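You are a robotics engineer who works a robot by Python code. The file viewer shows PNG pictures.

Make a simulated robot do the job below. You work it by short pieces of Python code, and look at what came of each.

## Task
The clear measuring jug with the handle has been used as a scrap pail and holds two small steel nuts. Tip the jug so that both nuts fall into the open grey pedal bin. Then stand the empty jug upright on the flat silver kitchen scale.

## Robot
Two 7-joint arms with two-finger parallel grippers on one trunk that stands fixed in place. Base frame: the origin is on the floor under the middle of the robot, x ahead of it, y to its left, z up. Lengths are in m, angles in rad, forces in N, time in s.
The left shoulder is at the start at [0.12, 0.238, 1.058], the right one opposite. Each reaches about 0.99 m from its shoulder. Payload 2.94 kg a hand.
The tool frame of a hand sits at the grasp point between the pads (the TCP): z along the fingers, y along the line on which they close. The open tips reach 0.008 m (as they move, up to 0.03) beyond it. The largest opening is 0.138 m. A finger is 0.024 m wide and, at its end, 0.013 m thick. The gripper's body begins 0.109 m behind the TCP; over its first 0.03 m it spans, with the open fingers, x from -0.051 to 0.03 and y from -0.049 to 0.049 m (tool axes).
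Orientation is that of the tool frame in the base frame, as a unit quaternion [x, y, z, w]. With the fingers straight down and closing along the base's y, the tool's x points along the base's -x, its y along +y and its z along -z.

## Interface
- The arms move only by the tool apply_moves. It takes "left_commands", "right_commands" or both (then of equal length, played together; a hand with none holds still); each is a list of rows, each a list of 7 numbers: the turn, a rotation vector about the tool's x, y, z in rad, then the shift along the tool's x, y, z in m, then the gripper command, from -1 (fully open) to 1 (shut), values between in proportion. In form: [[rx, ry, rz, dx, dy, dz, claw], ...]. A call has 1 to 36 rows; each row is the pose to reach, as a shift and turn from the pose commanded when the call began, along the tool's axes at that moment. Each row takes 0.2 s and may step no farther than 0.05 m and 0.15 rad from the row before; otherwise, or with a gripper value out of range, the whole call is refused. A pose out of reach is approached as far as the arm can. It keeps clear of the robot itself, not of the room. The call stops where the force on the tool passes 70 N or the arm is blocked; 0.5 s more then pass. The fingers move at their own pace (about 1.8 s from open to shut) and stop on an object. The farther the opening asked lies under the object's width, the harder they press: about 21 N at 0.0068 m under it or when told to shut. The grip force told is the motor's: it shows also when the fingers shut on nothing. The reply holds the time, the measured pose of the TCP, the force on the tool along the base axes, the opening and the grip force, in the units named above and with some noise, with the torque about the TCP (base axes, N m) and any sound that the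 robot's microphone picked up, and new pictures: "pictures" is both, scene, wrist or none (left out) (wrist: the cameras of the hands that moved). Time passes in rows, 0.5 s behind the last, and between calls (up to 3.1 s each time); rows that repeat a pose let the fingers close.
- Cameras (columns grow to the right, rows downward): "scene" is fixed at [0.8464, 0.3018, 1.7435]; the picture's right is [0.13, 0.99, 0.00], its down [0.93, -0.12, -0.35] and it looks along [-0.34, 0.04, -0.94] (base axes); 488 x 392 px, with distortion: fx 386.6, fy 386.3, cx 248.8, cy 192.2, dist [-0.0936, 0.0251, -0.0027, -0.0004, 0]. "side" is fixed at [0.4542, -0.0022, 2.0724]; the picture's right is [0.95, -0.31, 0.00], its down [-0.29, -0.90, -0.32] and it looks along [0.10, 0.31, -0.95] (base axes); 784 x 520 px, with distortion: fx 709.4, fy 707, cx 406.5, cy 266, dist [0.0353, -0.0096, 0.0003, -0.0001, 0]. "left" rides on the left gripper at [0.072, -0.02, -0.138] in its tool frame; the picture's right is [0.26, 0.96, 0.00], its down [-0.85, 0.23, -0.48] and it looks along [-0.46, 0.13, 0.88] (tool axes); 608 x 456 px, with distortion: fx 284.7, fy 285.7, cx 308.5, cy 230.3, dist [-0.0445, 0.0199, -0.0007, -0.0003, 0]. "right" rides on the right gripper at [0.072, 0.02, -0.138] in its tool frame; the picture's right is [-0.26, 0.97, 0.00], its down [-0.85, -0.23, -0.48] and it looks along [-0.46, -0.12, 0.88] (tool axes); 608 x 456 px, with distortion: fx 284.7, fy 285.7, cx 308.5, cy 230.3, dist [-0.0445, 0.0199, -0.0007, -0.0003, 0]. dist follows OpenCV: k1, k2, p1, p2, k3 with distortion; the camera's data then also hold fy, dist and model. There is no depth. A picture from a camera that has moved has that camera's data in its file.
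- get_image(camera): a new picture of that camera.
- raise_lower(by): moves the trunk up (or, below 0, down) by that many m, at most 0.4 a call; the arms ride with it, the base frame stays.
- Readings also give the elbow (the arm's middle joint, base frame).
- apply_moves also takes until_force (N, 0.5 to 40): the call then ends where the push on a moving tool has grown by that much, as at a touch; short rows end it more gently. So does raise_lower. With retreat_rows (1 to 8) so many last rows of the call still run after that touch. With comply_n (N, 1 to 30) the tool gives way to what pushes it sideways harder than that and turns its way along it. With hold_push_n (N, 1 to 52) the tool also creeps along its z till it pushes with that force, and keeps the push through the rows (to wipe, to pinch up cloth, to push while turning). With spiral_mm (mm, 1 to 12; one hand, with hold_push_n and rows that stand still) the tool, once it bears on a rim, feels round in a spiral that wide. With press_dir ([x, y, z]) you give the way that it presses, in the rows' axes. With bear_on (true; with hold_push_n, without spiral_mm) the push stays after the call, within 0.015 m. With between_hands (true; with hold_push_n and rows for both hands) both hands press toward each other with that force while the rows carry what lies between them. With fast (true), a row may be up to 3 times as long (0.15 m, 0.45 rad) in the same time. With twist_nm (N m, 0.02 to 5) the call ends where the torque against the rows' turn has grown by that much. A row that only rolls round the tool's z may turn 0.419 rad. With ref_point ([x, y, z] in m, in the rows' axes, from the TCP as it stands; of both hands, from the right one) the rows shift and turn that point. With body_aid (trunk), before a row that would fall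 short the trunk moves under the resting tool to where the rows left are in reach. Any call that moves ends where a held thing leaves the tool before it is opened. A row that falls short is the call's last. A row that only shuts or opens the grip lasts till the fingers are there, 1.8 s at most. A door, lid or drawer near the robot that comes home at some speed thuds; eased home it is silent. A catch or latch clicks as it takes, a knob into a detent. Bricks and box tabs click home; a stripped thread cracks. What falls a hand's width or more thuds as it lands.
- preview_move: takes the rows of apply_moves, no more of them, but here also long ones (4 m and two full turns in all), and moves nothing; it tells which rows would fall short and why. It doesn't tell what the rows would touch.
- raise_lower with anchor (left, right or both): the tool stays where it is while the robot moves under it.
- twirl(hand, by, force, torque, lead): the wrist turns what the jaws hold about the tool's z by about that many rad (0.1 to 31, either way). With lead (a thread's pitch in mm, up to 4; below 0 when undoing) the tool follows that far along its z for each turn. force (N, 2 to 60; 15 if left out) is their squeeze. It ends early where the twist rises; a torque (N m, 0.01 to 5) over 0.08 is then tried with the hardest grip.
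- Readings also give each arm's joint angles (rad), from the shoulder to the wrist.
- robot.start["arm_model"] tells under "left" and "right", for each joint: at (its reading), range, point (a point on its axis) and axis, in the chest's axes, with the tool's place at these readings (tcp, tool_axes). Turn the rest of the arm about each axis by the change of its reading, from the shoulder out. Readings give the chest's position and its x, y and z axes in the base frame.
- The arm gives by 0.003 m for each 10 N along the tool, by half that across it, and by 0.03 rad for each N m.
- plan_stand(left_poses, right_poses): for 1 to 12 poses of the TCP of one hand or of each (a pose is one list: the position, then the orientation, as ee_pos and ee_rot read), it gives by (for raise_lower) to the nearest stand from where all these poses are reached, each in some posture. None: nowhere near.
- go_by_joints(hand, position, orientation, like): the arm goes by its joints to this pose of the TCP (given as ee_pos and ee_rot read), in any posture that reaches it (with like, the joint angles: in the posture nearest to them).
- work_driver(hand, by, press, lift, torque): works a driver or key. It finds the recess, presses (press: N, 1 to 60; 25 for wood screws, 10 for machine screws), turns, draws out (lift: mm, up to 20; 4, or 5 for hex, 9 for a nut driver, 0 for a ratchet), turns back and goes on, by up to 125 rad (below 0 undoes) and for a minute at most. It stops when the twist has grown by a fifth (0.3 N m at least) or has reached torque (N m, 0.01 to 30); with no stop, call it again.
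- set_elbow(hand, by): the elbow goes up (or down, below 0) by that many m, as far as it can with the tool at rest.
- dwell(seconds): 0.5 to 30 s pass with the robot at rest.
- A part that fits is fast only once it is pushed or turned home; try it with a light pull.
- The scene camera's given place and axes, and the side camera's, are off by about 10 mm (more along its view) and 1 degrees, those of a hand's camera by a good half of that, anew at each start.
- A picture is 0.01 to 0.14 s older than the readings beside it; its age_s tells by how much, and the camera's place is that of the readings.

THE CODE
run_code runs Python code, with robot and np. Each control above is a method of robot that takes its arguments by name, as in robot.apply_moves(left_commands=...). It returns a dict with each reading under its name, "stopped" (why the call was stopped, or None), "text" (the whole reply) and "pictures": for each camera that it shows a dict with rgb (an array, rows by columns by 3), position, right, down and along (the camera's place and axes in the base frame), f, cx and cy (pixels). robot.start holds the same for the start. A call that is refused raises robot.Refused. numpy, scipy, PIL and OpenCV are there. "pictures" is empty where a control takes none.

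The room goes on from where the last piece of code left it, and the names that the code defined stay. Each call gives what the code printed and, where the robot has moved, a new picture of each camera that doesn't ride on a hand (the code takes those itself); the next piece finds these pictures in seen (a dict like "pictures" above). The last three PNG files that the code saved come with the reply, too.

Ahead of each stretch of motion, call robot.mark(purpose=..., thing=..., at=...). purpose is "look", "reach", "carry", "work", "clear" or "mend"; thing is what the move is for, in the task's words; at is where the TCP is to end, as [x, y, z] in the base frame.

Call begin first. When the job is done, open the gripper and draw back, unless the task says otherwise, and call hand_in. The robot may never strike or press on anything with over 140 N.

Request:
begin()

```text
The code runs in /workdir/runs/start0.
time_s: 0.0
left_ee_pos: [0.3867, 0.5976, 1.1427]
left_ee_rot: [0.001, 1.0, 0.0, 0.0]
left_force: [-0.8, -0.6, 0.1]
left_moment: [-0.03, 0.0, 0.02]
left_finger_gap: 0.1378
left_grasp_force: 0.1
left_joint angles: [2.225, 0.557, 1.382, 1.361, -2.005, -2.011, -1.635]
left_elbow: [0.4434, 0.2963, 1.2405]
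right_ee_pos: [0.5084, 0.0398, 1.163]
right_ee_rot: [0.0, 1.0, 0.0, -0.001]
right_force: [-0.3, 0.0, -0.9]
right_moment: [0.03, 0.02, -0.02]
right_finger_gap: 0.138
right_grasp_force: 0.0
right_joint angles: [2.279, 0.644, -1.129, 1.194, -1.127, 2.011, -1.929]
right_elbow: [0.4338, -0.2598, 1.2608]
trunk travel left (down, up): [-0.204, 0.53]
chest position: [0.0765, 0.0002, 1.0335]
chest axes: [[0.9772, -0.0003, -0.2125], [0.0002, 1.0, -0.0003], [0.2125, 0.0002, 0.9772]]
at 0 s; pictures: scene, side
```

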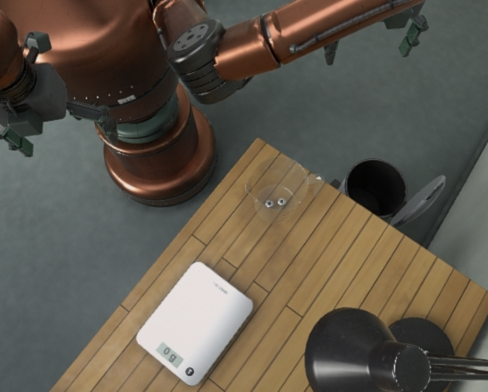

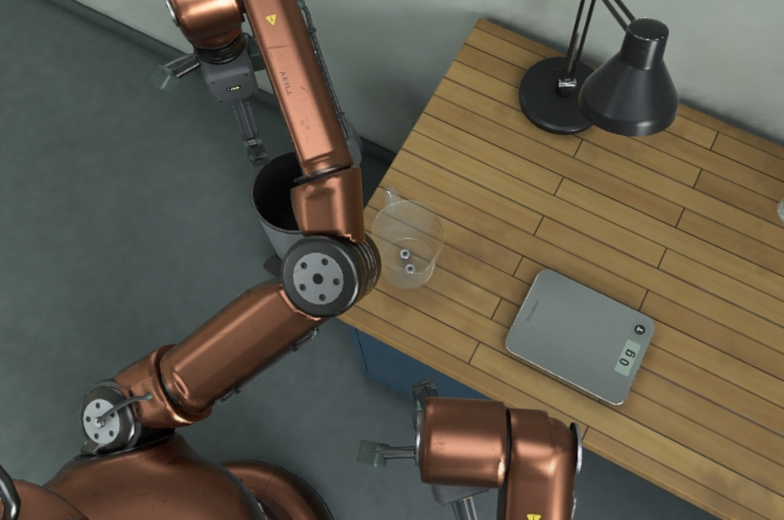

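```python
from PIL import Image
import cv2, os
print(robot.start.keys())
print(robot.start["arm_model"])
P={}
for c in ["scene","side","left","right"]:
    r=robot.get_image(camera=c)
    print(r.keys(), r['pictures'].keys())
    P[c]=r['pictures'][c]
    print({k:v for k,v in P[c].items() if k!='rgb'})
    Image.fromarray(P[c]['rgb']).save(f"{c}0.png")
print(os.getcwd())
```

```text
dict_keys(['stopped', 'text', 'time_s', 'left_ee_pos', 'left_ee_rot', 'left_force', 'left_moment', 'left_finger_gap', 'left_grasp_force', 'left_joint angles', 'left_elbow', 'right_ee_pos', 'right_ee_rot', 'right_force', 'right_moment', 'right_finger_gap', 'right_grasp_force', 'right_joint angles', 'right_elbow', 'trunk travel left (down, up)', 'chest position', 'chest axes', 'pictures', 'arm_model'])
{'left': {'at': [2.22599, 0.55693, 1.38248, 1.36136, -2.00556, -2.0101, -1.63485], 'range': [[-1.15192, 2.96706], [-0.40143, 2.56563], [-2.56563, 2.56563], [0.03491, 2.51327], [-2.86234, 2.86234], [-2.00713, 2.00713], [-3.00197, 3.00197]], 'point': [[0.0195, 0.1747, 0.0001], [0.0368, 0.2382, 0.0337], [0.1229, 0.2459, 0.1055], [0.3139, 0.2926, 0.2816], [0.3236, 0.3886, 0.3442], [0.2255, 0.5967, 0.4253], [0.2371, 0.5968, 0.3716]], 'axis': [[0.0002, -0.9553, -0.2958], [-0.6097, -0.2346, 0.7572], [-0.7666, -0.0685, -0.6385], [-0.5611, -0.412, 0.7179], [0.1459, -0.903, -0.4041], [0.9753, 0.0628, 0.2118], [-0.2121, -0.0007, 0.9772]], 'slides': [False, False, False, False, False, False, False], 'tcp': [0.28, 0.5969, 0.1742], 'tool_axes': [[-0.9772, 0.0011, -0.2121], [0.001, 1.0, 0.0009], [0.2121, 0.0007, -0.9772]]}, 'right': {'at': [2.2787, 0.64403, -1.12853, 1.1945, -1.12678, 2.00992, -1.92824], 'range': [[-1.15192, 2.96706], [-0.40143, 2.56563], [-2.56563, 2.56563], [0.03491, 2.51327], [-2.86234, 2.86234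], [-2.00713, 2.00713], [-3.00197, 3.00197]], 'point': [[0.0195, -0.1752, 0.0], [0.0361, -0.2385, 0.0345], [0.1164, -0.2544, 0.1114], [0.3023, -0.2608, 0.2987], [0.3482, -0.1825, 0.3694], [0.3397, 0.0396, 0.47], [0.3513, 0.0397, 0.4162]], 'axis': [[-0.0001, -0.9554, 0.2953], [0.6506, -0.2243, -0.7256], [0.7149, -0.1414, 0.6848], [-0.6976, -0.21, 0.685], [0.2191, 0.8478, 0.483], [-0.9157, 0.3496, -0.1983], [0.2118, 0.0005, -0.9773]], 'slides': [False, False, False, False, False, False, False], 'tcp': [0.3941, 0.0398, 0.2188], 'tool_axes': [[-0.9773, -0.0003, -0.2118], [-0.0004, 1.0, 0.0004], [0.2118, 0.0005, -0.9773]]}}
dict_keys(['stopped', 'text', 'taken', 'pictures']) dict_keys(['scene'])
{'position': array([0.8464, 0.3018, 1.7435]), 'right': array([0.1252, 0.9921, 0.    ]), 'down': array([ 0.931 , -0.1175, -0.3456]), 'along': array([-0.3429,  0.0433, -0.9384]), 'f': 386.6, 'cx': 248.8, 'cy': 192.2, 'fy': 386.3, 'dist': array([-0.0936,  0.0251, -0.0027, -0.0004,  0.    ]), 'model': 'radial', 'age_s': 0.049}
dict_keys(['stopped', 'text', 'taken', 'pictures']) dict_keys(['side'])
{'position': array([ 0.4542, -0.0022,  2.0724]), 'right': array([ 0.951 , -0.3091,  0.    ]), 'down': array([-0.2925, -0.8998, -0.3237]), 'along': array([ 0.1001,  0.3079, -0.9462]), 'f': 709.4, 'cx': 406.5, 'cy': 266.0, 'fy': 707.0, 'dist': array([ 0.0353, -0.0096,  0.0003, -0.0001,  0.    ]), 'model': 'radial', 'age_s': 0.036}
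dict_keys(['stopped', 'text', 'taken', 'pictures']) dict_keys(['left'])
{'position': array([0.3167, 0.5763, 1.2818]), 'right': array([-0.261 ,  0.9653, -0.0011]), 'down': array([0.8497, 0.2303, 0.4744]), 'along': array([ 0.4582,  0.1229, -0.8803]), 'f': 284.7, 'cx': 308.5, 'cy': 230.3, 'fy': 285.7, 'dist': array([-0.0445,  0.0199, -0.0007, -0.0003,  0.    ]), 'model': 'radial', 'age_s': 0.036}
dict_keys(['stopped', 'text', 'taken', 'pictures']) dict_keys(['right'])
{'position': array([0.4374, 0.0615, 1.3005]), 'right': array([2.604e-01, 9.655e-01, 2.000e-04]), 'down': array([ 0.8491, -0.2291,  0.4759]), 'along': array([ 0.4596, -0.1239, -0.8795]), 'f': 284.7, 'cx': 308.5, 'cy': 230.3, 'fy': 285.7, 'dist': array([-0.0445,  0.0199, -0.0007, -0.0003,  0.    ]), 'model': 'radial', 'age_s': 0.037}
/workdir/runs/start0
at 0 s; pictures: side0.png, left0.png, right0.png
```

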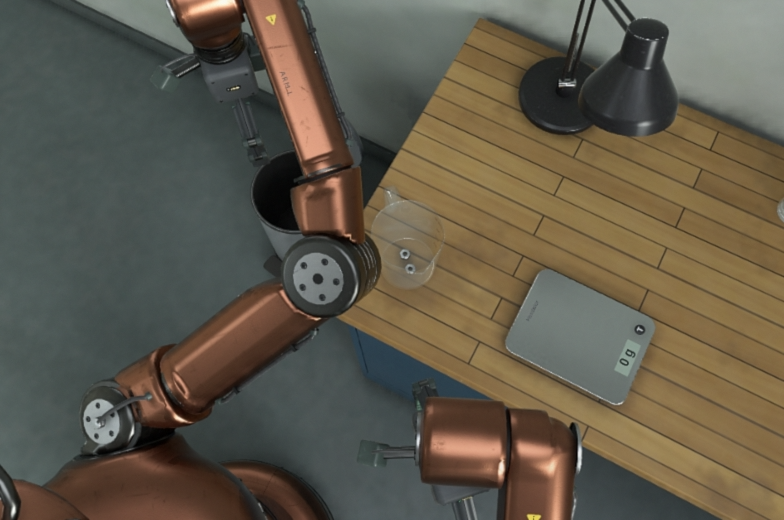

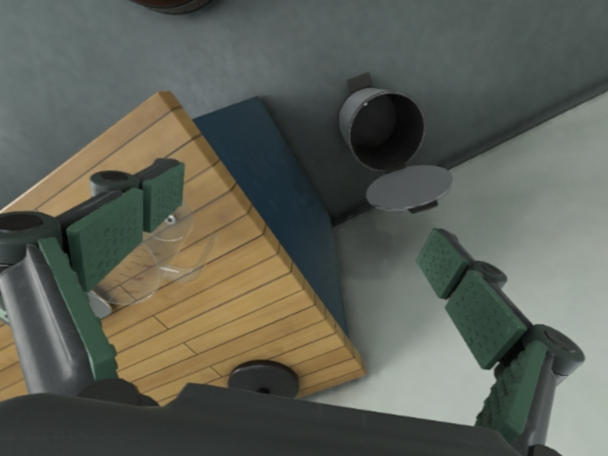

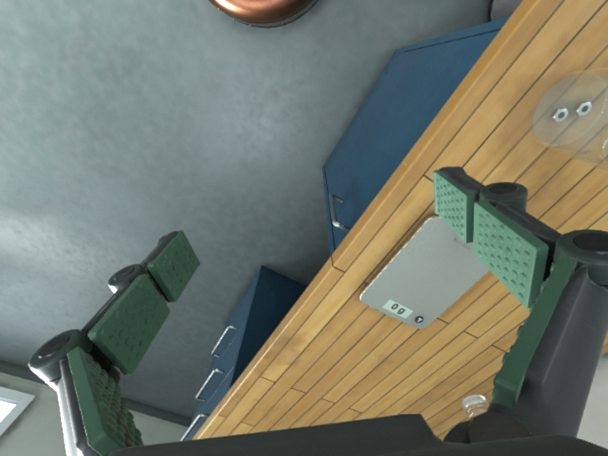

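```python
from scipy.spatial.transform import Rotation as Rot
def crop(p,x0,y0,x1,y1,s,name,grid=10,pts=None):
    im=p['rgb'] if isinstance(p,dict) else p
    c=cv2.resize(np.ascontiguousarray(im[y0:y1,x0:x1]),None,fx=s,fy=s,interpolation=cv2.INTER_CUBIC)
    for x in range((x0//grid+1)*grid,x1,grid):
        X=int((x-x0+0.5)*s); cv2.line(c,(X,0),(X,6),(255,255,0),1); 
        if x%(2*grid)==0: cv2.putText(c,str(x),(X-12,18),0,0.4,(255,255,0),1)
    for y in range((y0//grid+1)*grid,y1,grid):
        Y=int((y-y0+0.5)*s); cv2.line(c,(0,Y),(6,Y),(255,255,0),1)
        if y%(2*grid)==0: cv2.putText(c,str(y),(8,Y+4),0,0.4,(255,255,0),1)
    if pts is not None:
        for col,pp in pts:
            for u,v in pp:
                if np.isfinite(u) and abs(u)<5000 and abs(v)<5000: cv2.circle(c,(int(round((u-x0+0.5)*s)),int(round((v-y0+0.5)*s))),1,col,-1)
    Image.fromarray(c).save(name)
def avg(cam,n=8):
    ps=[robot.get_image(camera=cam)['pictures'][cam] for i in range(n)]
    p=dict(ps[-1]); p['rgb']=np.mean([q['rgb'].astype(float) for q in ps],0).round().astype(np.uint8)
    for k in ['position','right','down','along']: p[k]=np.mean([q[k] for q in ps],0)
    return p
for c in P: P[c]=avg(c)
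crop(P['scene'],230,130,350,240,8,'a.png')
crop(P['side'],350,170,470,300,7,'b.png')
crop(P['left'],80,170,240,320,6,'c.png')
```

```text
at 0 s; pictures: a.png, b.png, c.png
```

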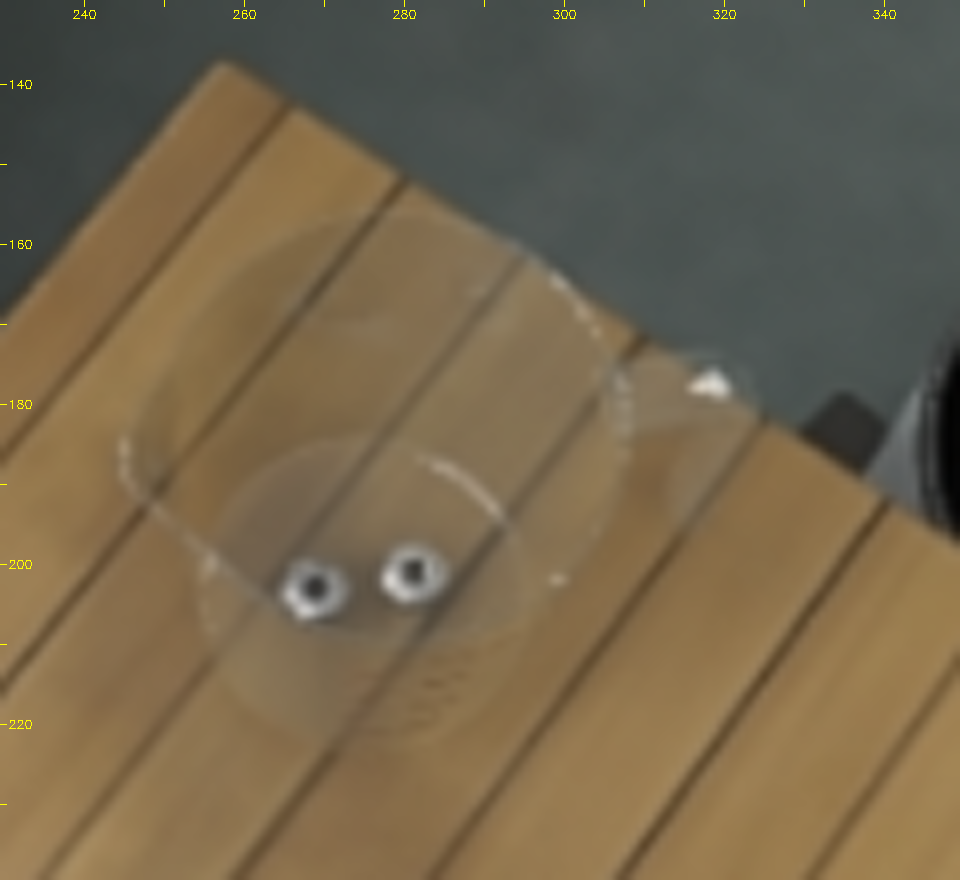

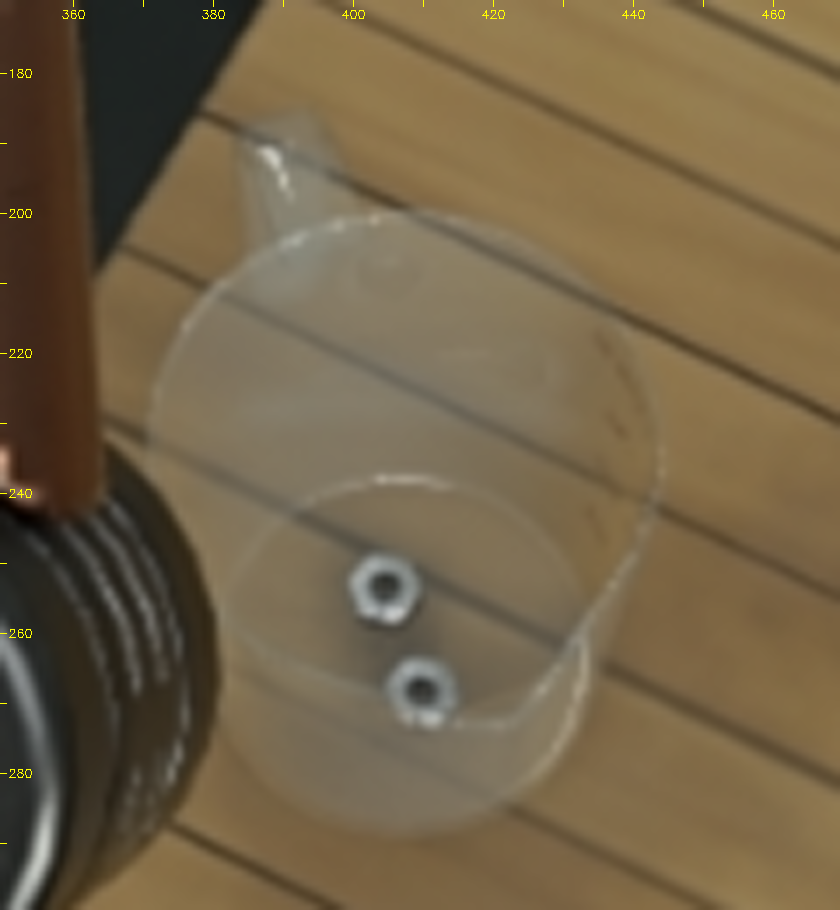

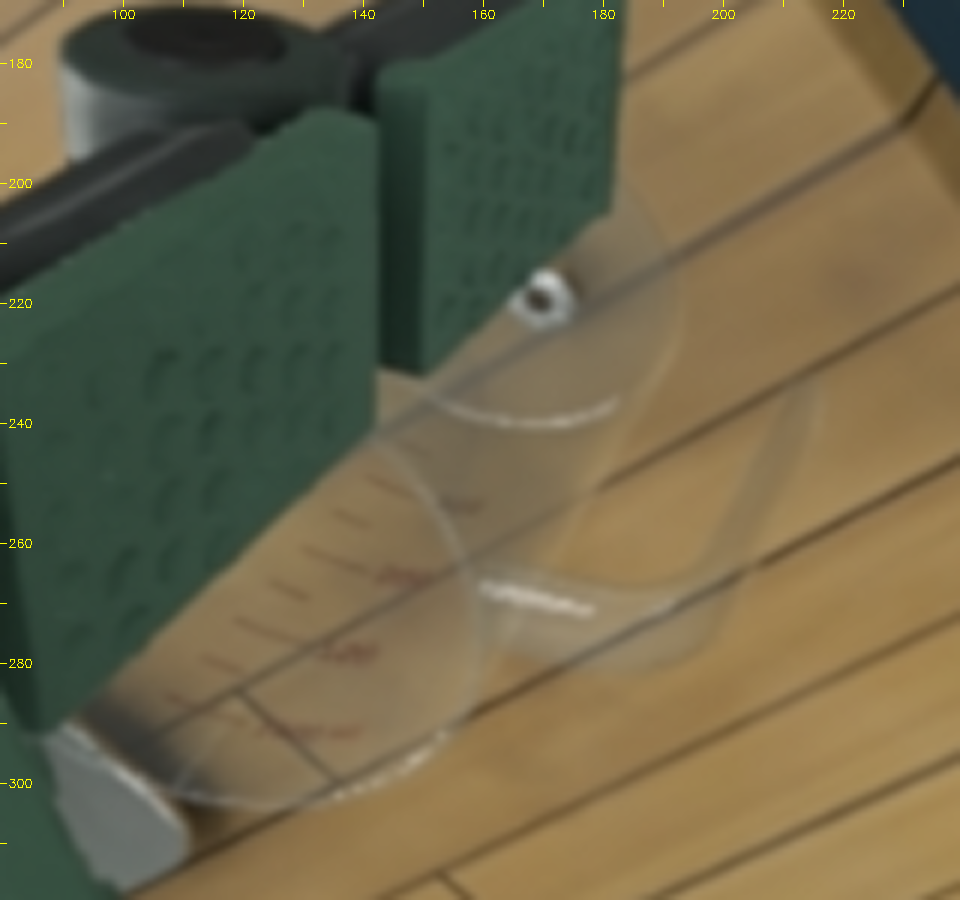

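```python
crop(P['scene'],320,140,460,250,7,'a.png')
crop(P['side'],230,110,400,300,5,'b.png')
crop(P['left'],320,60,470,230,6,'c.png')
```

```text
at 0 s; pictures: a.png, b.png, c.png
```

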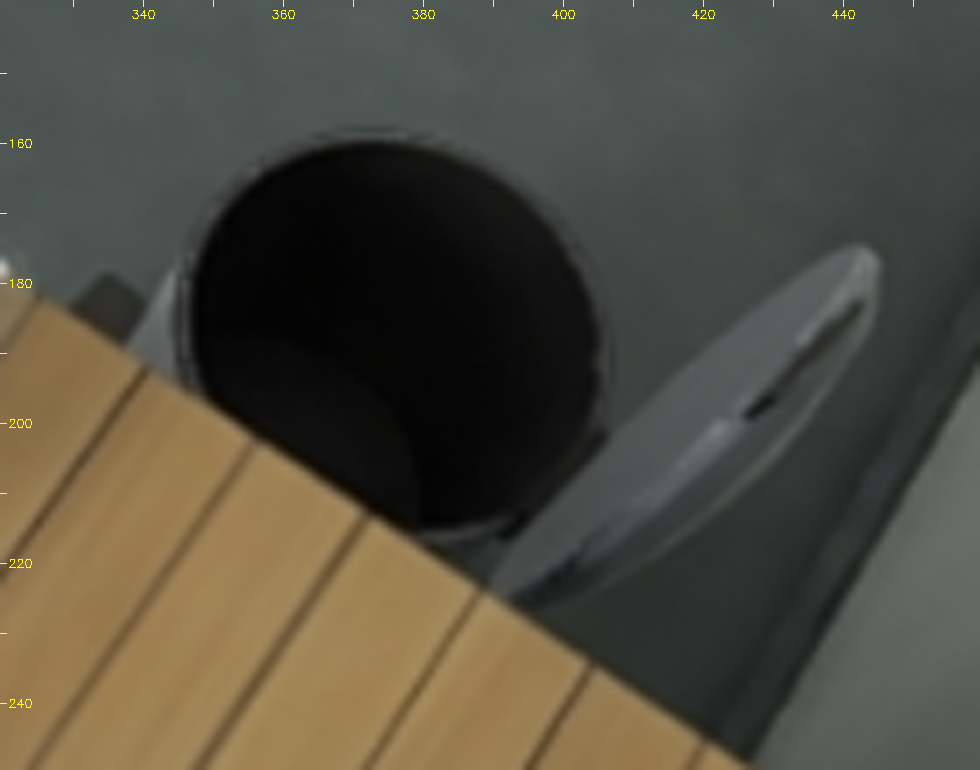

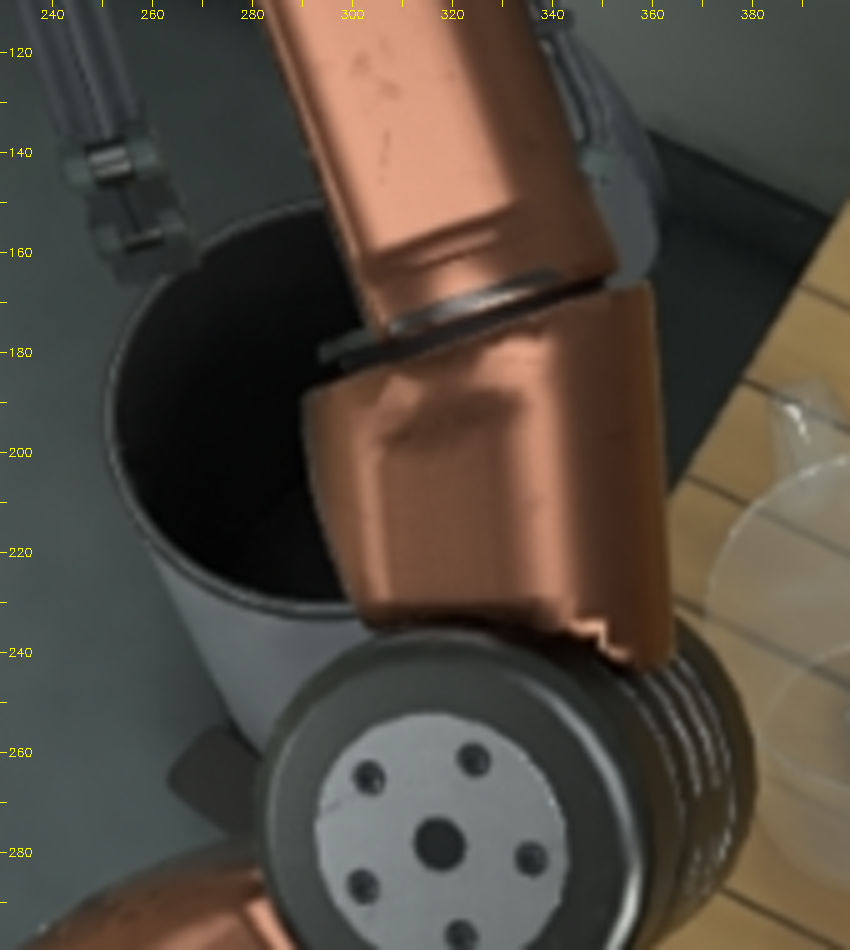

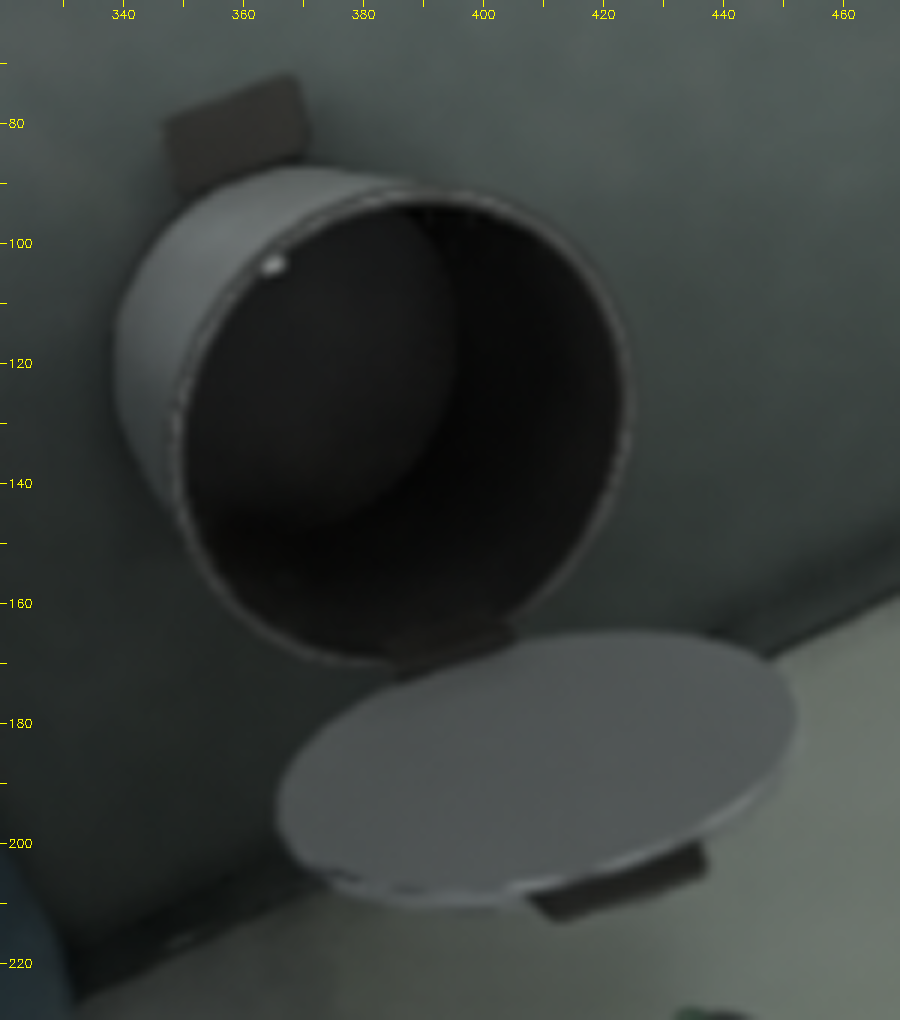

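```python
crop(P['scene'],110,230,280,392,6,'a.png')
crop(P['side'],460,240,680,420,5,'b.png')
crop(P['right'],320,50,608,340,4,'c.png')
```

```text
at 0 s; pictures: a.png, b.png, c.png
```

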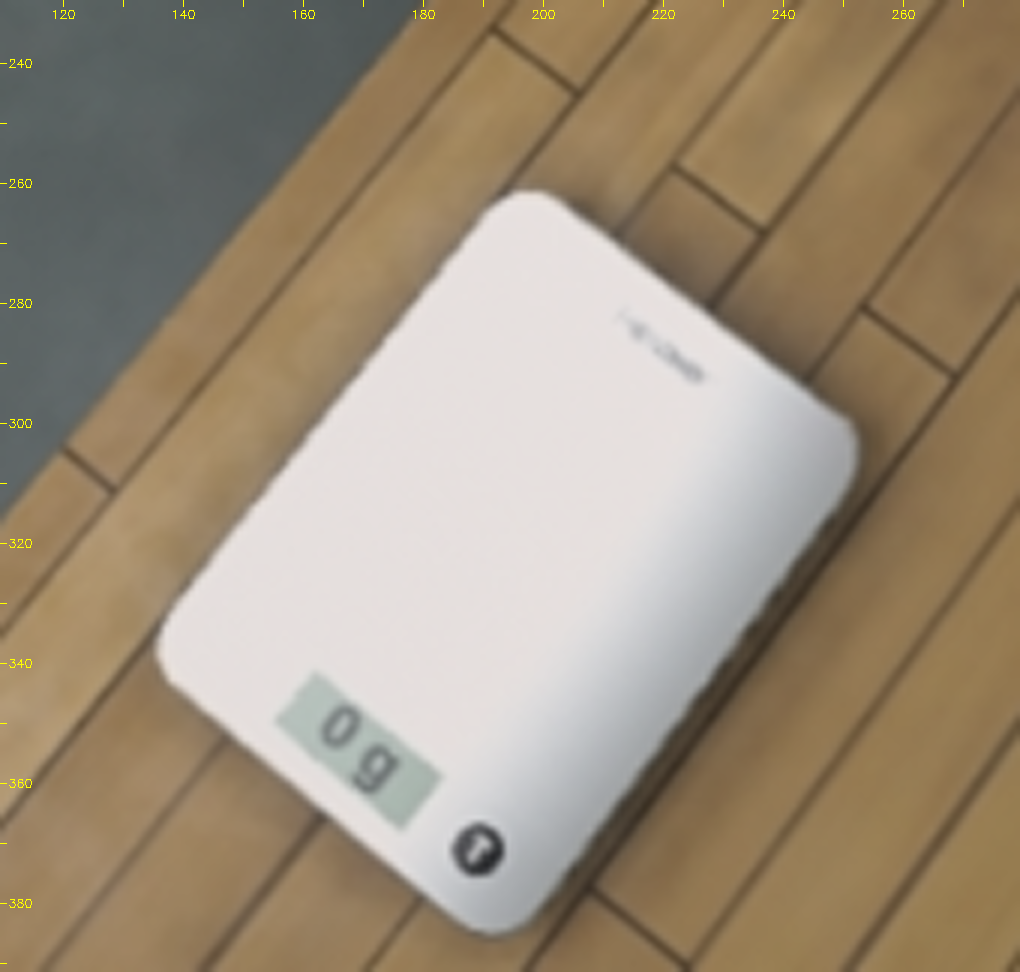

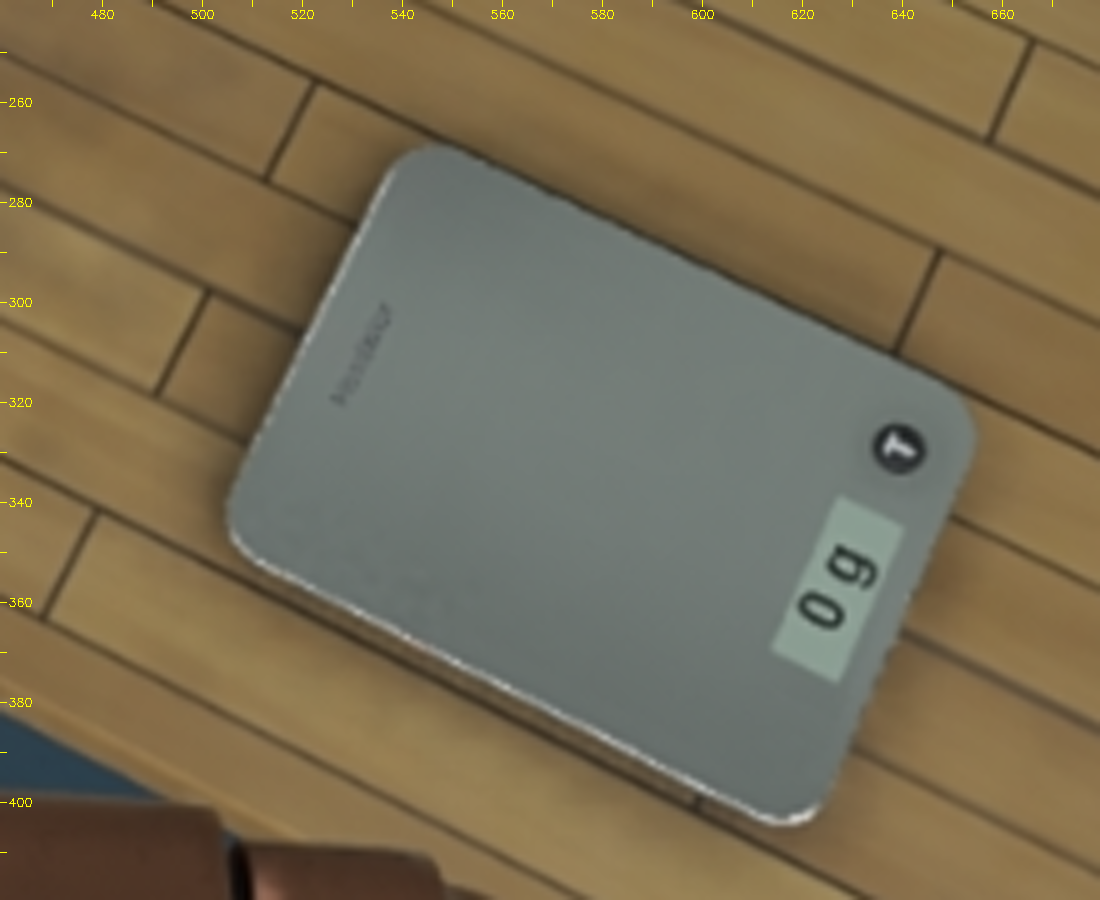

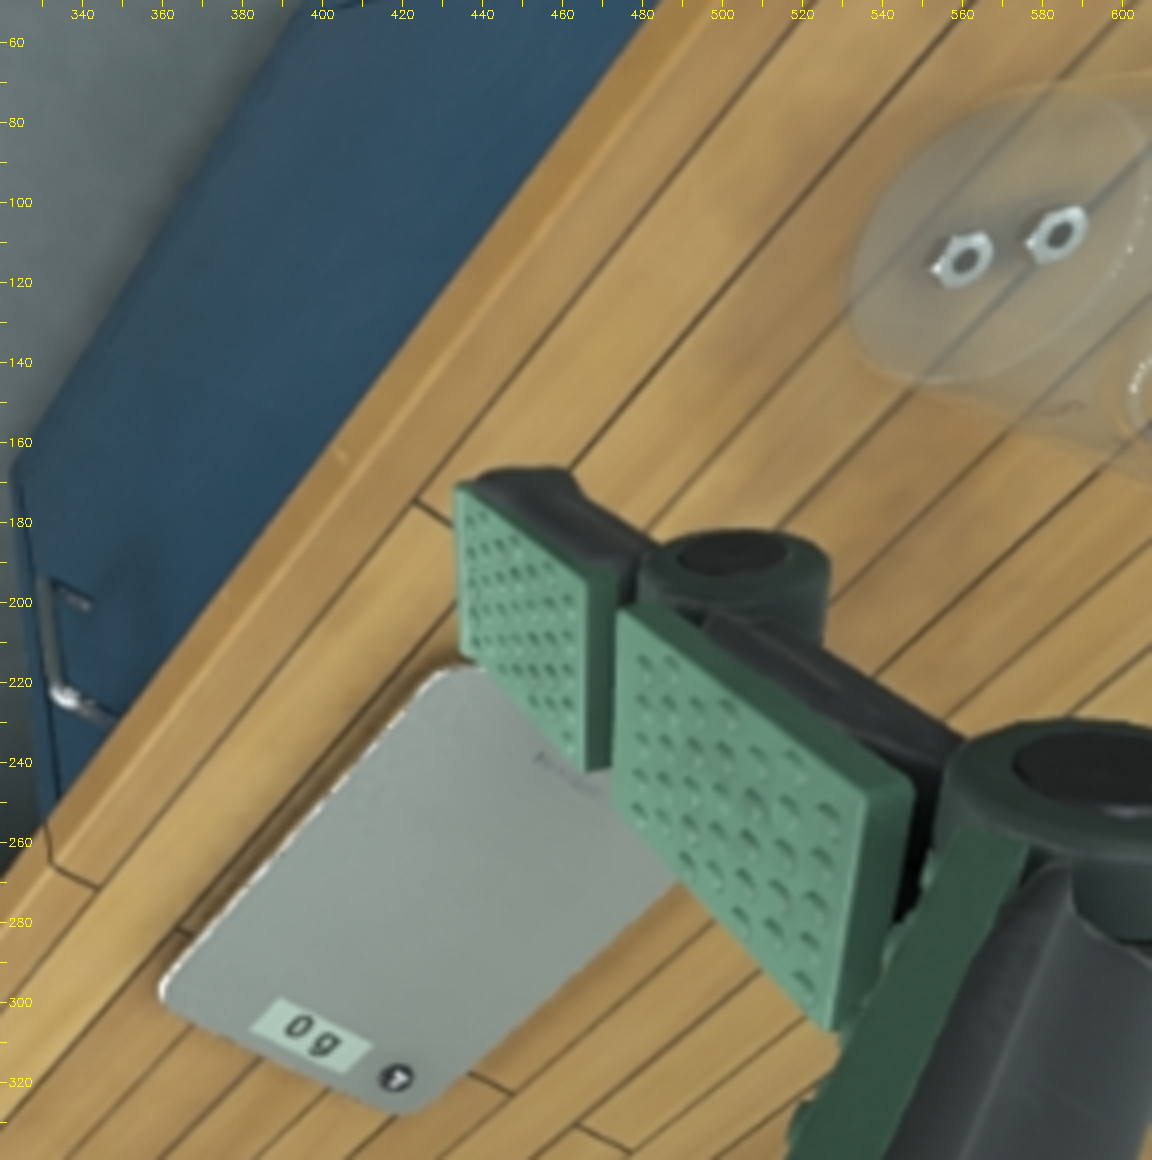

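```python
crop(P['scene'],230,120,488,392,4,'a.png')
crop(P['side'],330,0,700,340,3,'b.png')
crop(P['left'],60,70,390,410,3,'c.png')
```

```text
at 0 s; pictures: a.png, b.png, c.png
```

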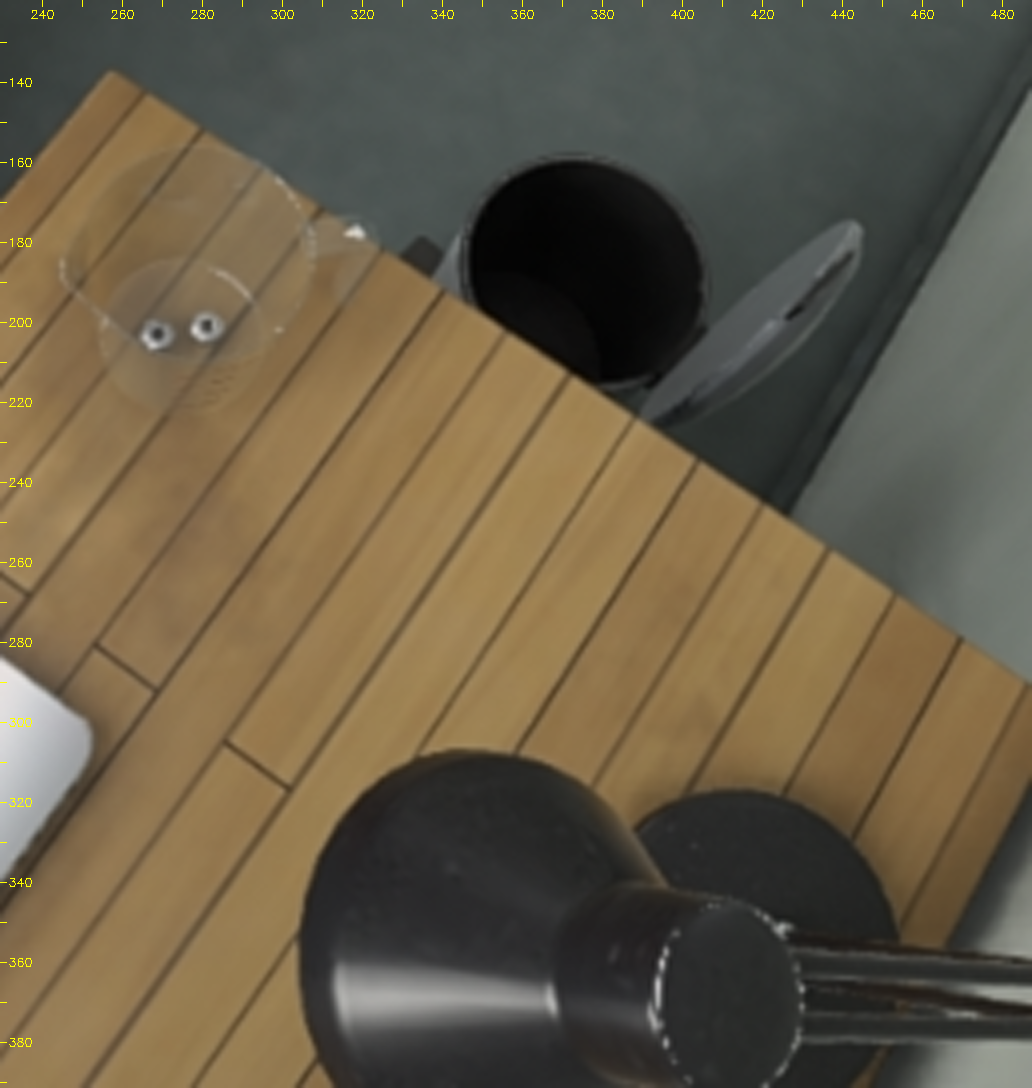

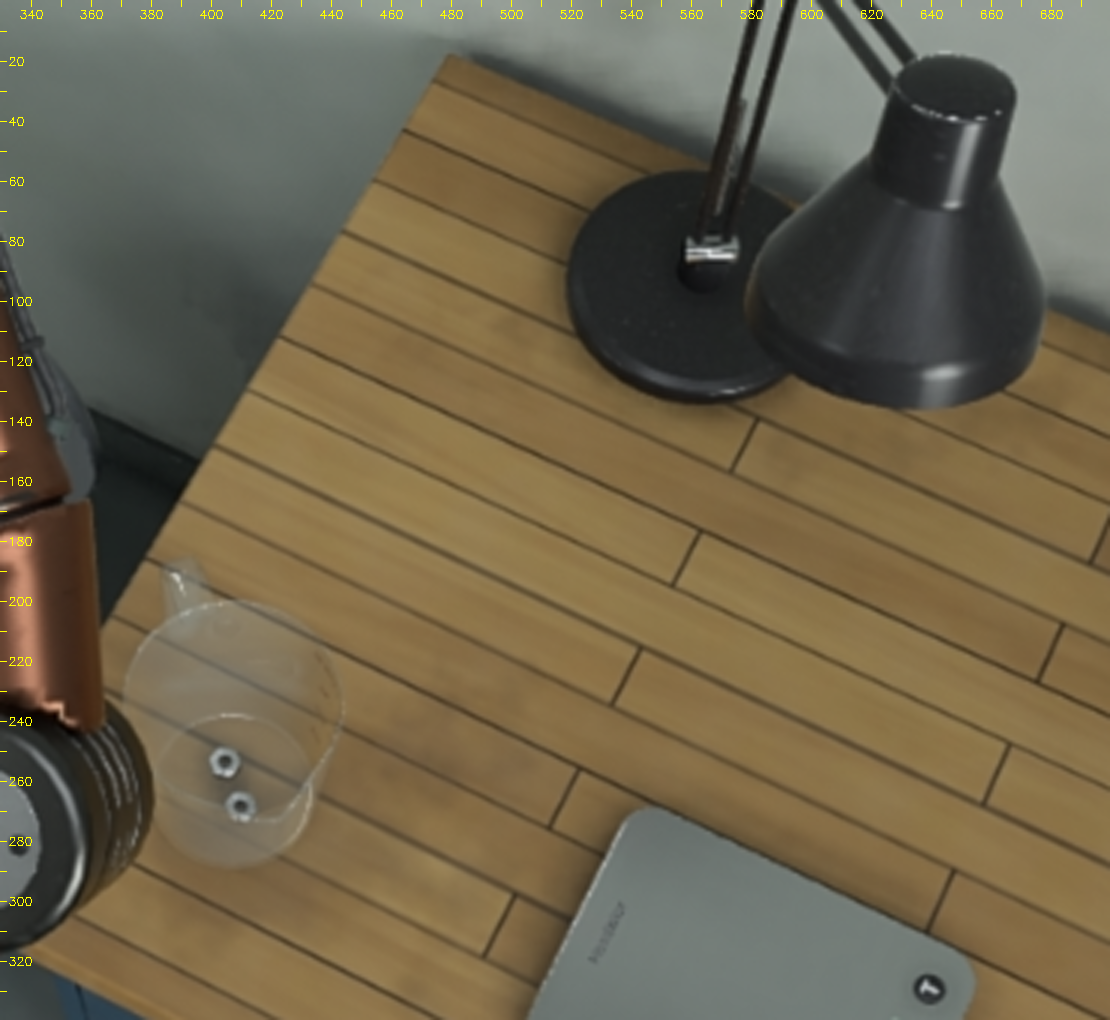

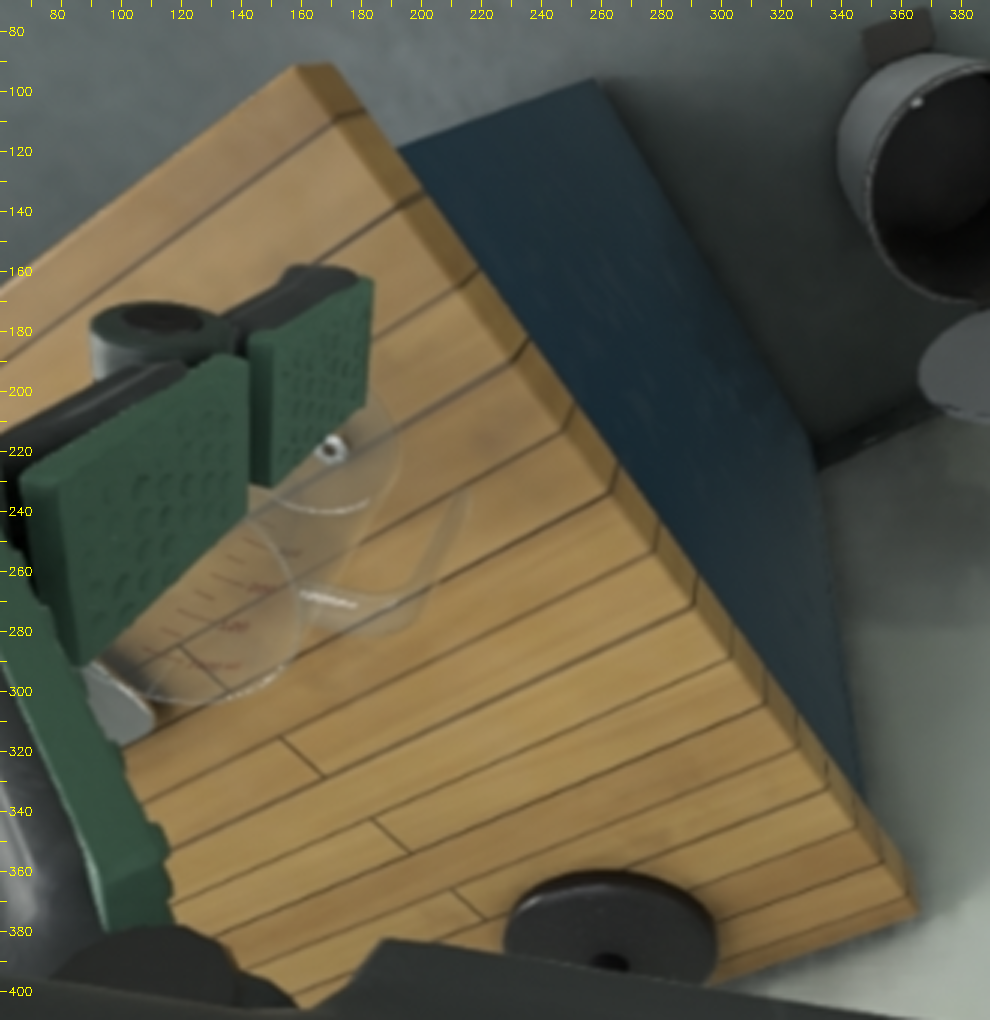

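```python
from scipy.optimize import least_squares
def K(p): return np.array([[p['f'],0,p['cx']],[0,p['fy'],p['cy']],[0,0,1.]])
def camR(p):
    M=np.array([p['right'],p['down'],p['along']]).T
    return Rot.from_matrix(M).as_matrix()
def proj(p,X):
    X=np.atleast_2d(np.array(X,float)); Xc=(X-p['position'])@camR(p)
    x=Xc[:,0]/Xc[:,2]; y=Xc[:,1]/Xc[:,2]; k1,k2,p1,p2,k3=p['dist']; r2=x*x+y*y
    f=1+k1*r2+k2*r2*r2
    xd=x*f+2*p1*x*y+p2*(r2+2*x*x); yd=y*f+p1*(r2+2*y*y)+2*p2*x*y
    o=np.c_[p['f']*xd+p['cx'],p['fy']*yd+p['cy']]
    o[Xc[:,2]<=0]=1e6
    return o
def ray(p,uv):
    n=cv2.undistortPointsIter(np.array([[uv]],float),K(p),np.array(p['dist'],float),None,None,(3,50,1e-9))[0,0]
    d=camR(p)@np.array([n[0],n[1],1]); return d/np.linalg.norm(d)
def onz(p,uv,z):
    d=ray(p,uv); return p['position']+d*(z-p['position'][2])/d[2]
def tri(lst):
    A=np.zeros((3,3));b=np.zeros(3)
    for p,uv in lst:
        d=ray(p,uv);M=np.eye(3)-np.outer(d,d);A+=M;b+=M@p['position']
    return np.linalg.solve(A,b)
def cp(x0,y0,s): return lambda X,Y:(x0+X/s-0.5,y0+Y/s-0.5)
s1=cp(110,230,6); d1=cp(460,240,5); r1=cp(320,50,4); s2=cp(230,120,4); d2=cp(330,0,3); l2=cp(60,70,3)
s0=cp(230,130,8); d0=cp(350,170,7); l0=cp(80,170,6)
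obs={
'T':dict(scene=s1(478,850),side=d1(899,448),right=r1(396,1077)),
'D1':dict(scene=s1(317,671),side=d1(772,648),right=r1(277,997)),
'D2':dict(scene=s1(442,776),side=d1(840,495),right=r1(372,1044)),
'D3':dict(scene=s1(403,831),side=d1(904,526),right=r1(347,1073)),
'D4':dict(scene=s1(275,719),side=d1(837,683),right=r1(250,1027)),
'nA':dict(scene=s0(315,587),side=d0(422,689),right=r1(965,260)),
'nB':dict(scene=s0(414,571),side=d0(385,586),right=r1(1060,235),left=l0(540,299)),
'J1a':dict(scene=s1(494,30),side=d1(45,619),right=r1(414,500)),
'J1b':dict(scene=s1(578,93),side=d1(97,511)),
'J2a':dict(scene=s1(675,166),side=d1(157,397)),
'J2b':dict(scene=s1(764,232),side=d1(209,290)),
'J3a':dict(scene=s1(863,307),side=d1(267,181),left=l0(240,692)),
'J3b':dict(scene=s1(955,376),side=d1(316,81),left=l0(338,783)),
'J4a':dict(scene=s1(65,450),right=r1(52,862)),
'J4b':dict(scene=s1(115,491),right=r1(99,888)),
'J5b':dict(scene=s1(690,968),side=d1(940,251),right=r1(514,1094)),
'JC0':dict(scene=s2(111,69),left=l2(297,65)),
'JL1':dict(scene=s2(146,91),left=l2(334,116)),
'JL2':dict(scene=s2(203,130),left=l2(399,205)),
'JL4':dict(scene=s2(323,209),left=l2(513,361)),
'JL5':dict(scene=s2(384,250),left=l2(563,432),side=d2(110,618)),
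'JL6':dict(scene=s2(446,291),left=l2(610,494),side=d2(146,559)),
'JL7':dict(scene=s2(508,331),left=l2(653,551),side=d2(180,501)),
'JL8':dict(scene=s2(571,373),left=l2(692,606),side=d2(214,444)),
'JL10':dict(scene=s2(699,459),left=l2(764,703),side=d2(279,336)),
'JL14':dict(scene=s2(962,637),left=l2(880,862),side=d2(402,129)),
'J6a':dict(scene=s2(224,740),left=l2(281,736),side=d2(612,705)),
'J6b':dict(scene=s2(291,791),left=l2(326,777),side=d2(641,648)),
'J7a':dict(left=l2(372,818),side=d2(673,585)),
'J7b':dict(left=l2(413,854),side=d2(701,530)),
'J8a':dict(left=l2(450,887),side=d2(732,471)),
'J8b':dict(left=l2(487,920),side=d2(759,418)),
}
names=list(obs); cams=['scene','side','left','right']
X0=np.array([tri([(P[c],uv) for c,uv in obs[n].items()]) for n in names])
def adj(p,v):
    q=dict(p); R=Rot.from_rotvec(v[3:]).as_matrix()@camR(p)
    q['position']=p['position']+v[:3]; q['right'],q['down'],q['along']=R.T; return q
sig={'scene':(0.007,0.011),'side':(0.007,0.011),'left':(0.0035,0.006),'right':(0.0035,0.006)}
def res(v):
    Q={c:adj(P[c],v[6*i:6*i+6]) for i,c in enumerate(cams)}
    zt=v[24]; X=v[25:].reshape(-1,3); r=[]
    for i,c in enumerate(cams): r+=list(v[6*i:6*i+3]/sig[c][0])+list(v[6*i+3:6*i+6]/sig[c][1])
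    for c in cams:
        idx=[j for j,n in enumerate(names) if c in obs[n]]
        r+=list(((proj(Q[c],X[idx])-np.array([obs[names[j]][c] for j in idx]))/0.4).ravel())
    for n,x in zip(names,X):
        if n[0]=='J': r.append((x[2]-zt)/0.0005)
    return np.array(r)
sol=least_squares(res,np.r_[np.zeros(24),0.85,X0.ravel()],x_scale=0.01)
v=sol.x; print(sol.cost,len(sol.fun)); print(v[:24].reshape(4,6).round(4)); print('table z',v[24])
cov=np.linalg.inv(sol.jac.T@sol.jac); print(np.sqrt(np.diag(cov))[24:28])
Q={c:adj(P[c],v[6*i:6*i+6]) for i,c in enumerate(cams)}
XX=dict(zip(names,v[25:].reshape(-1,3))); zt=v[24]; vba=v.copy()
for n,x0 in zip(names,X0): print(n,XX[n].round(4),x0.round(3))
```

```text
27.384905764762667 217
[[ 0.0018  0.0004  0.0001 -0.0074 -0.0021 -0.0228]
 [-0.0066  0.0022 -0.003   0.0024  0.0041  0.0111]
 [ 0.0018  0.0012  0.0011  0.0042  0.0019 -0.0001]
 [-0.0006 -0.0019 -0.0004 -0.0111 -0.0012  0.0072]]
table z 0.8633091835091038
[0.00430902 0.00414127 0.00311955 0.00441493]
T [0.9093 0.1622 0.882 ] [0.916 0.163 0.879]
D1 [0.8422 0.1109 0.8799] [0.849 0.111 0.876]
D2 [0.8835 0.1525 0.882 ] [0.89  0.153 0.879]
D3 [0.8997 0.1371 0.8827] [0.907 0.138 0.879]
D4 [0.8572 0.0945 0.8813] [0.865 0.095 0.876]
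nA [0.5688 0.3863 0.8777] [0.573 0.38  0.896]
nB [0.568  0.4163 0.8775] [0.57  0.414 0.885]
J1a [0.6144 0.1961 0.8634] [0.619 0.195 0.871]
J1b [0.6439 0.2262 0.8634] [0.651 0.223 0.883]
J2a [0.6775 0.259  0.8633] [0.684 0.255 0.884]
J2b [0.7079 0.2899 0.8634] [0.713 0.285 0.888]
J3a [0.7416 0.3223 0.8634] [0.745 0.319 0.865]
J3b [0.7717 0.3524 0.8636] [0.775 0.35  0.866]
J4a [0.7503 0.0197 0.863 ] [0.754 0.023 0.857]
J4b [0.769  0.0381 0.8634] [0.771 0.042 0.861]
J5b [0.9595 0.2274 0.8632] [0.966 0.228 0.862]
JC0 [0.3842 0.3881 0.8633] [0.381 0.385 0.867]
JL1 [0.4018 0.4058 0.8634] [0.399 0.403 0.868]
JL2 [0.4344 0.4378 0.8633] [0.431 0.435 0.869]
JL4 [0.4989 0.5018 0.8633] [0.494 0.499 0.871]
JL5 [0.5313 0.5333 0.8633] [0.534 0.529 0.87 ]
JL6 [0.5632 0.5651 0.8632] [0.566 0.561 0.869]
JL7 [0.5945 0.5967 0.8632] [0.596 0.592 0.87 ]
JL8 [0.6267 0.6281 0.8634] [0.628 0.623 0.871]
JL10 [0.6902 0.6909 0.8633] [0.691 0.685 0.871]
JL14 [0.8176 0.8165 0.8634] [0.817 0.81  0.873]
J6a [0.8042 0.3851 0.8634] [0.808 0.382 0.866]
J6b [0.8356 0.4158 0.8632] [0.839 0.413 0.865]
J7a [0.869  0.4491 0.8633] [0.89  0.443 0.85 ]
J7b [0.8996 0.4798 0.8633] [0.922 0.475 0.848]
J8a [0.9323 0.5112 0.8632] [0.956 0.507 0.848]
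J8b [0.9631 0.542  0.8633] [0.989 0.539 0.847]
at 0 s; pictures: none, as the robot has not moved
```

```python
def fitcirc(ob,x0,fixz=None):
    def f(v):
        z=v[3] if fixz is None else fixz
        r=[]
        for p,pts in ob:
            for uv in pts:
                X=onz(p,uv,z); r.append((np.hypot(X[0]-v[0],X[1]-v[1])-v[2]))
        return r
    s=least_squares(f,x0); return s.x,np.abs(s.fun).max()
rim=[(Q['scene'],[s0(*a) for a in [(400,211),(500,238),(556,279),(620,375),(624,430),(558,580),(250,260),(180,335),(430,645)]]),
(Q['side'],[d0(*a) for a in [(150,420),(186,326),(220,287),(295,240),(375,217),(480,222),(600,297),(650,385),(662,470),(640,540),(240,632)]]),
(Q['left'],[l0(*a) for a in [(400,460),(455,535),(480,640),(440,737),(410,762),(340,795),(250,806)]])]
print('rim',fitcirc(rim,[.57,.4,.06,1.0]))
bot=[(Q['scene'],[s0(*a) for a in [(370,435),(250,478),(199,590),(230,680),(370,750),(480,705),(530,600)]]),
(Q['side'],[d0(*a) for a in [(410,836),(300,805),(235,735),(520,800)]]),
(Q['right'],[r1(*a) for a in [(848,290),(870,210),(950,125),(880,362),(940,384),(1050,340)]]),
(Q['left'],[l0(*a) for a in [(680,290),(660,220),(665,360)]])]
print('bot',fitcirc(bot,[.57,.4,.045,.87]),fitcirc(bot,[.57,.4,.045,.87],zt+0.002))
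print('spout',tri([(Q['scene'],s0(122,465)),(Q['side'],d0(510,724)),(Q['right'],r1(1133,400))]))
print('handle knee',tri([(Q['scene'],s0(745,385)),(Q['side'],d0(275,115)),(Q['left'],l0(705,620))]))
print('handle end',tri([(Q['scene'],s0(690,530)),(Q['side'],d0(290,285)),(Q['left'],l0(805,385))]))
s3=cp(320,140,7); d3=cp(230,110,5); l3=cp(320,60,6)
binr=[(Q['scene'],[s3(*a) for a in [(370,133),(270,165),(200,245),(183,320),(470,158),(560,235),(605,350),(450,535)]]),
(Q['side'],[d3(*a) for a in [(310,203),(230,235),(140,310),(109,410),(135,505),(220,585),(330,612)]]),
(Q['left'],[l3(*a) for a in [(430,195),(300,230),(205,335),(176,440),(205,560),(300,650),(540,605),(610,490),(628,390),(590,270),(520,215)]])]
print('bin',fitcirc(binr,[.4,.8,.1,.3]))
print('lid tab', tri([(Q['scene'],s3(862,298)),(Q['left'],l3(706,862))]),tri([(Q['scene'],s3(745,415)),(Q['left'],l3(545,912))]))
print('pedal',onz(Q['left'],l3(230,100),0.03))
print('cab',onz(Q['left'],l2(597,78),0),onz(Q['left'],l2(820,470),0))
print('wall',onz(Q['left'],(600,83),0),onz(Q['left'],(340,215),0))
print('lamp top',tri([(Q['scene'],s2(730,995)),(Q['side'],d2(955,88))]))
print('table far corner',onz(Q['side'],d2(448,55),zt))
for a in [(420,125),(1000,395),(810,845),(205,540)]: print('scale',onz(Q['side'],d1(*a),0.882))
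```

```text
rim (array([0.56939553, 0.40084577, 0.05880987, 1.00833696]), np.float64(0.001909475590968636))
bot (array([0.5682464 , 0.40140516, 0.04896602, 0.86846401]), np.float64(0.0017374125968948884)) (array([0.56854379, 0.40180538, 0.04858877, 0.87      ]), np.float64(0.0023084493773444167))
spout [0.57232207 0.32962883 1.01120667]
handle knee [0.56693444 0.4978303  0.99052281]
handle end [0.56891638 0.49488032 0.89086711]
bin (array([0.4007671 , 0.85552689, 0.11815473, 0.35946135]), np.float64(0.004522149227268374))
lid tab [0.50199455 0.96854545 0.62143905] [0.54404029 0.91057357 0.60961248]
pedal [0.25979794 0.76605361 0.03      ]
cab [0.43194107 0.39991783 0.        ] [0.92866982 0.87502914 0.        ]
wall [0.01643575 1.7374853  0.        ] [0.85980196 0.89080918 0.        ]
lamp top [0.91436937 0.46720876 1.3011563 ]
table far corner [0.86599792 0.86356024 0.86330918]
scale [0.79587926 0.32072856 0.882     ]
scale [0.94960077 0.16931165 0.882     ]
scale [0.82741602 0.04704728 0.882     ]
scale [0.67261915 0.20250905 0.882     ]
at 0 s; pictures: none, as the robot has not moved
```

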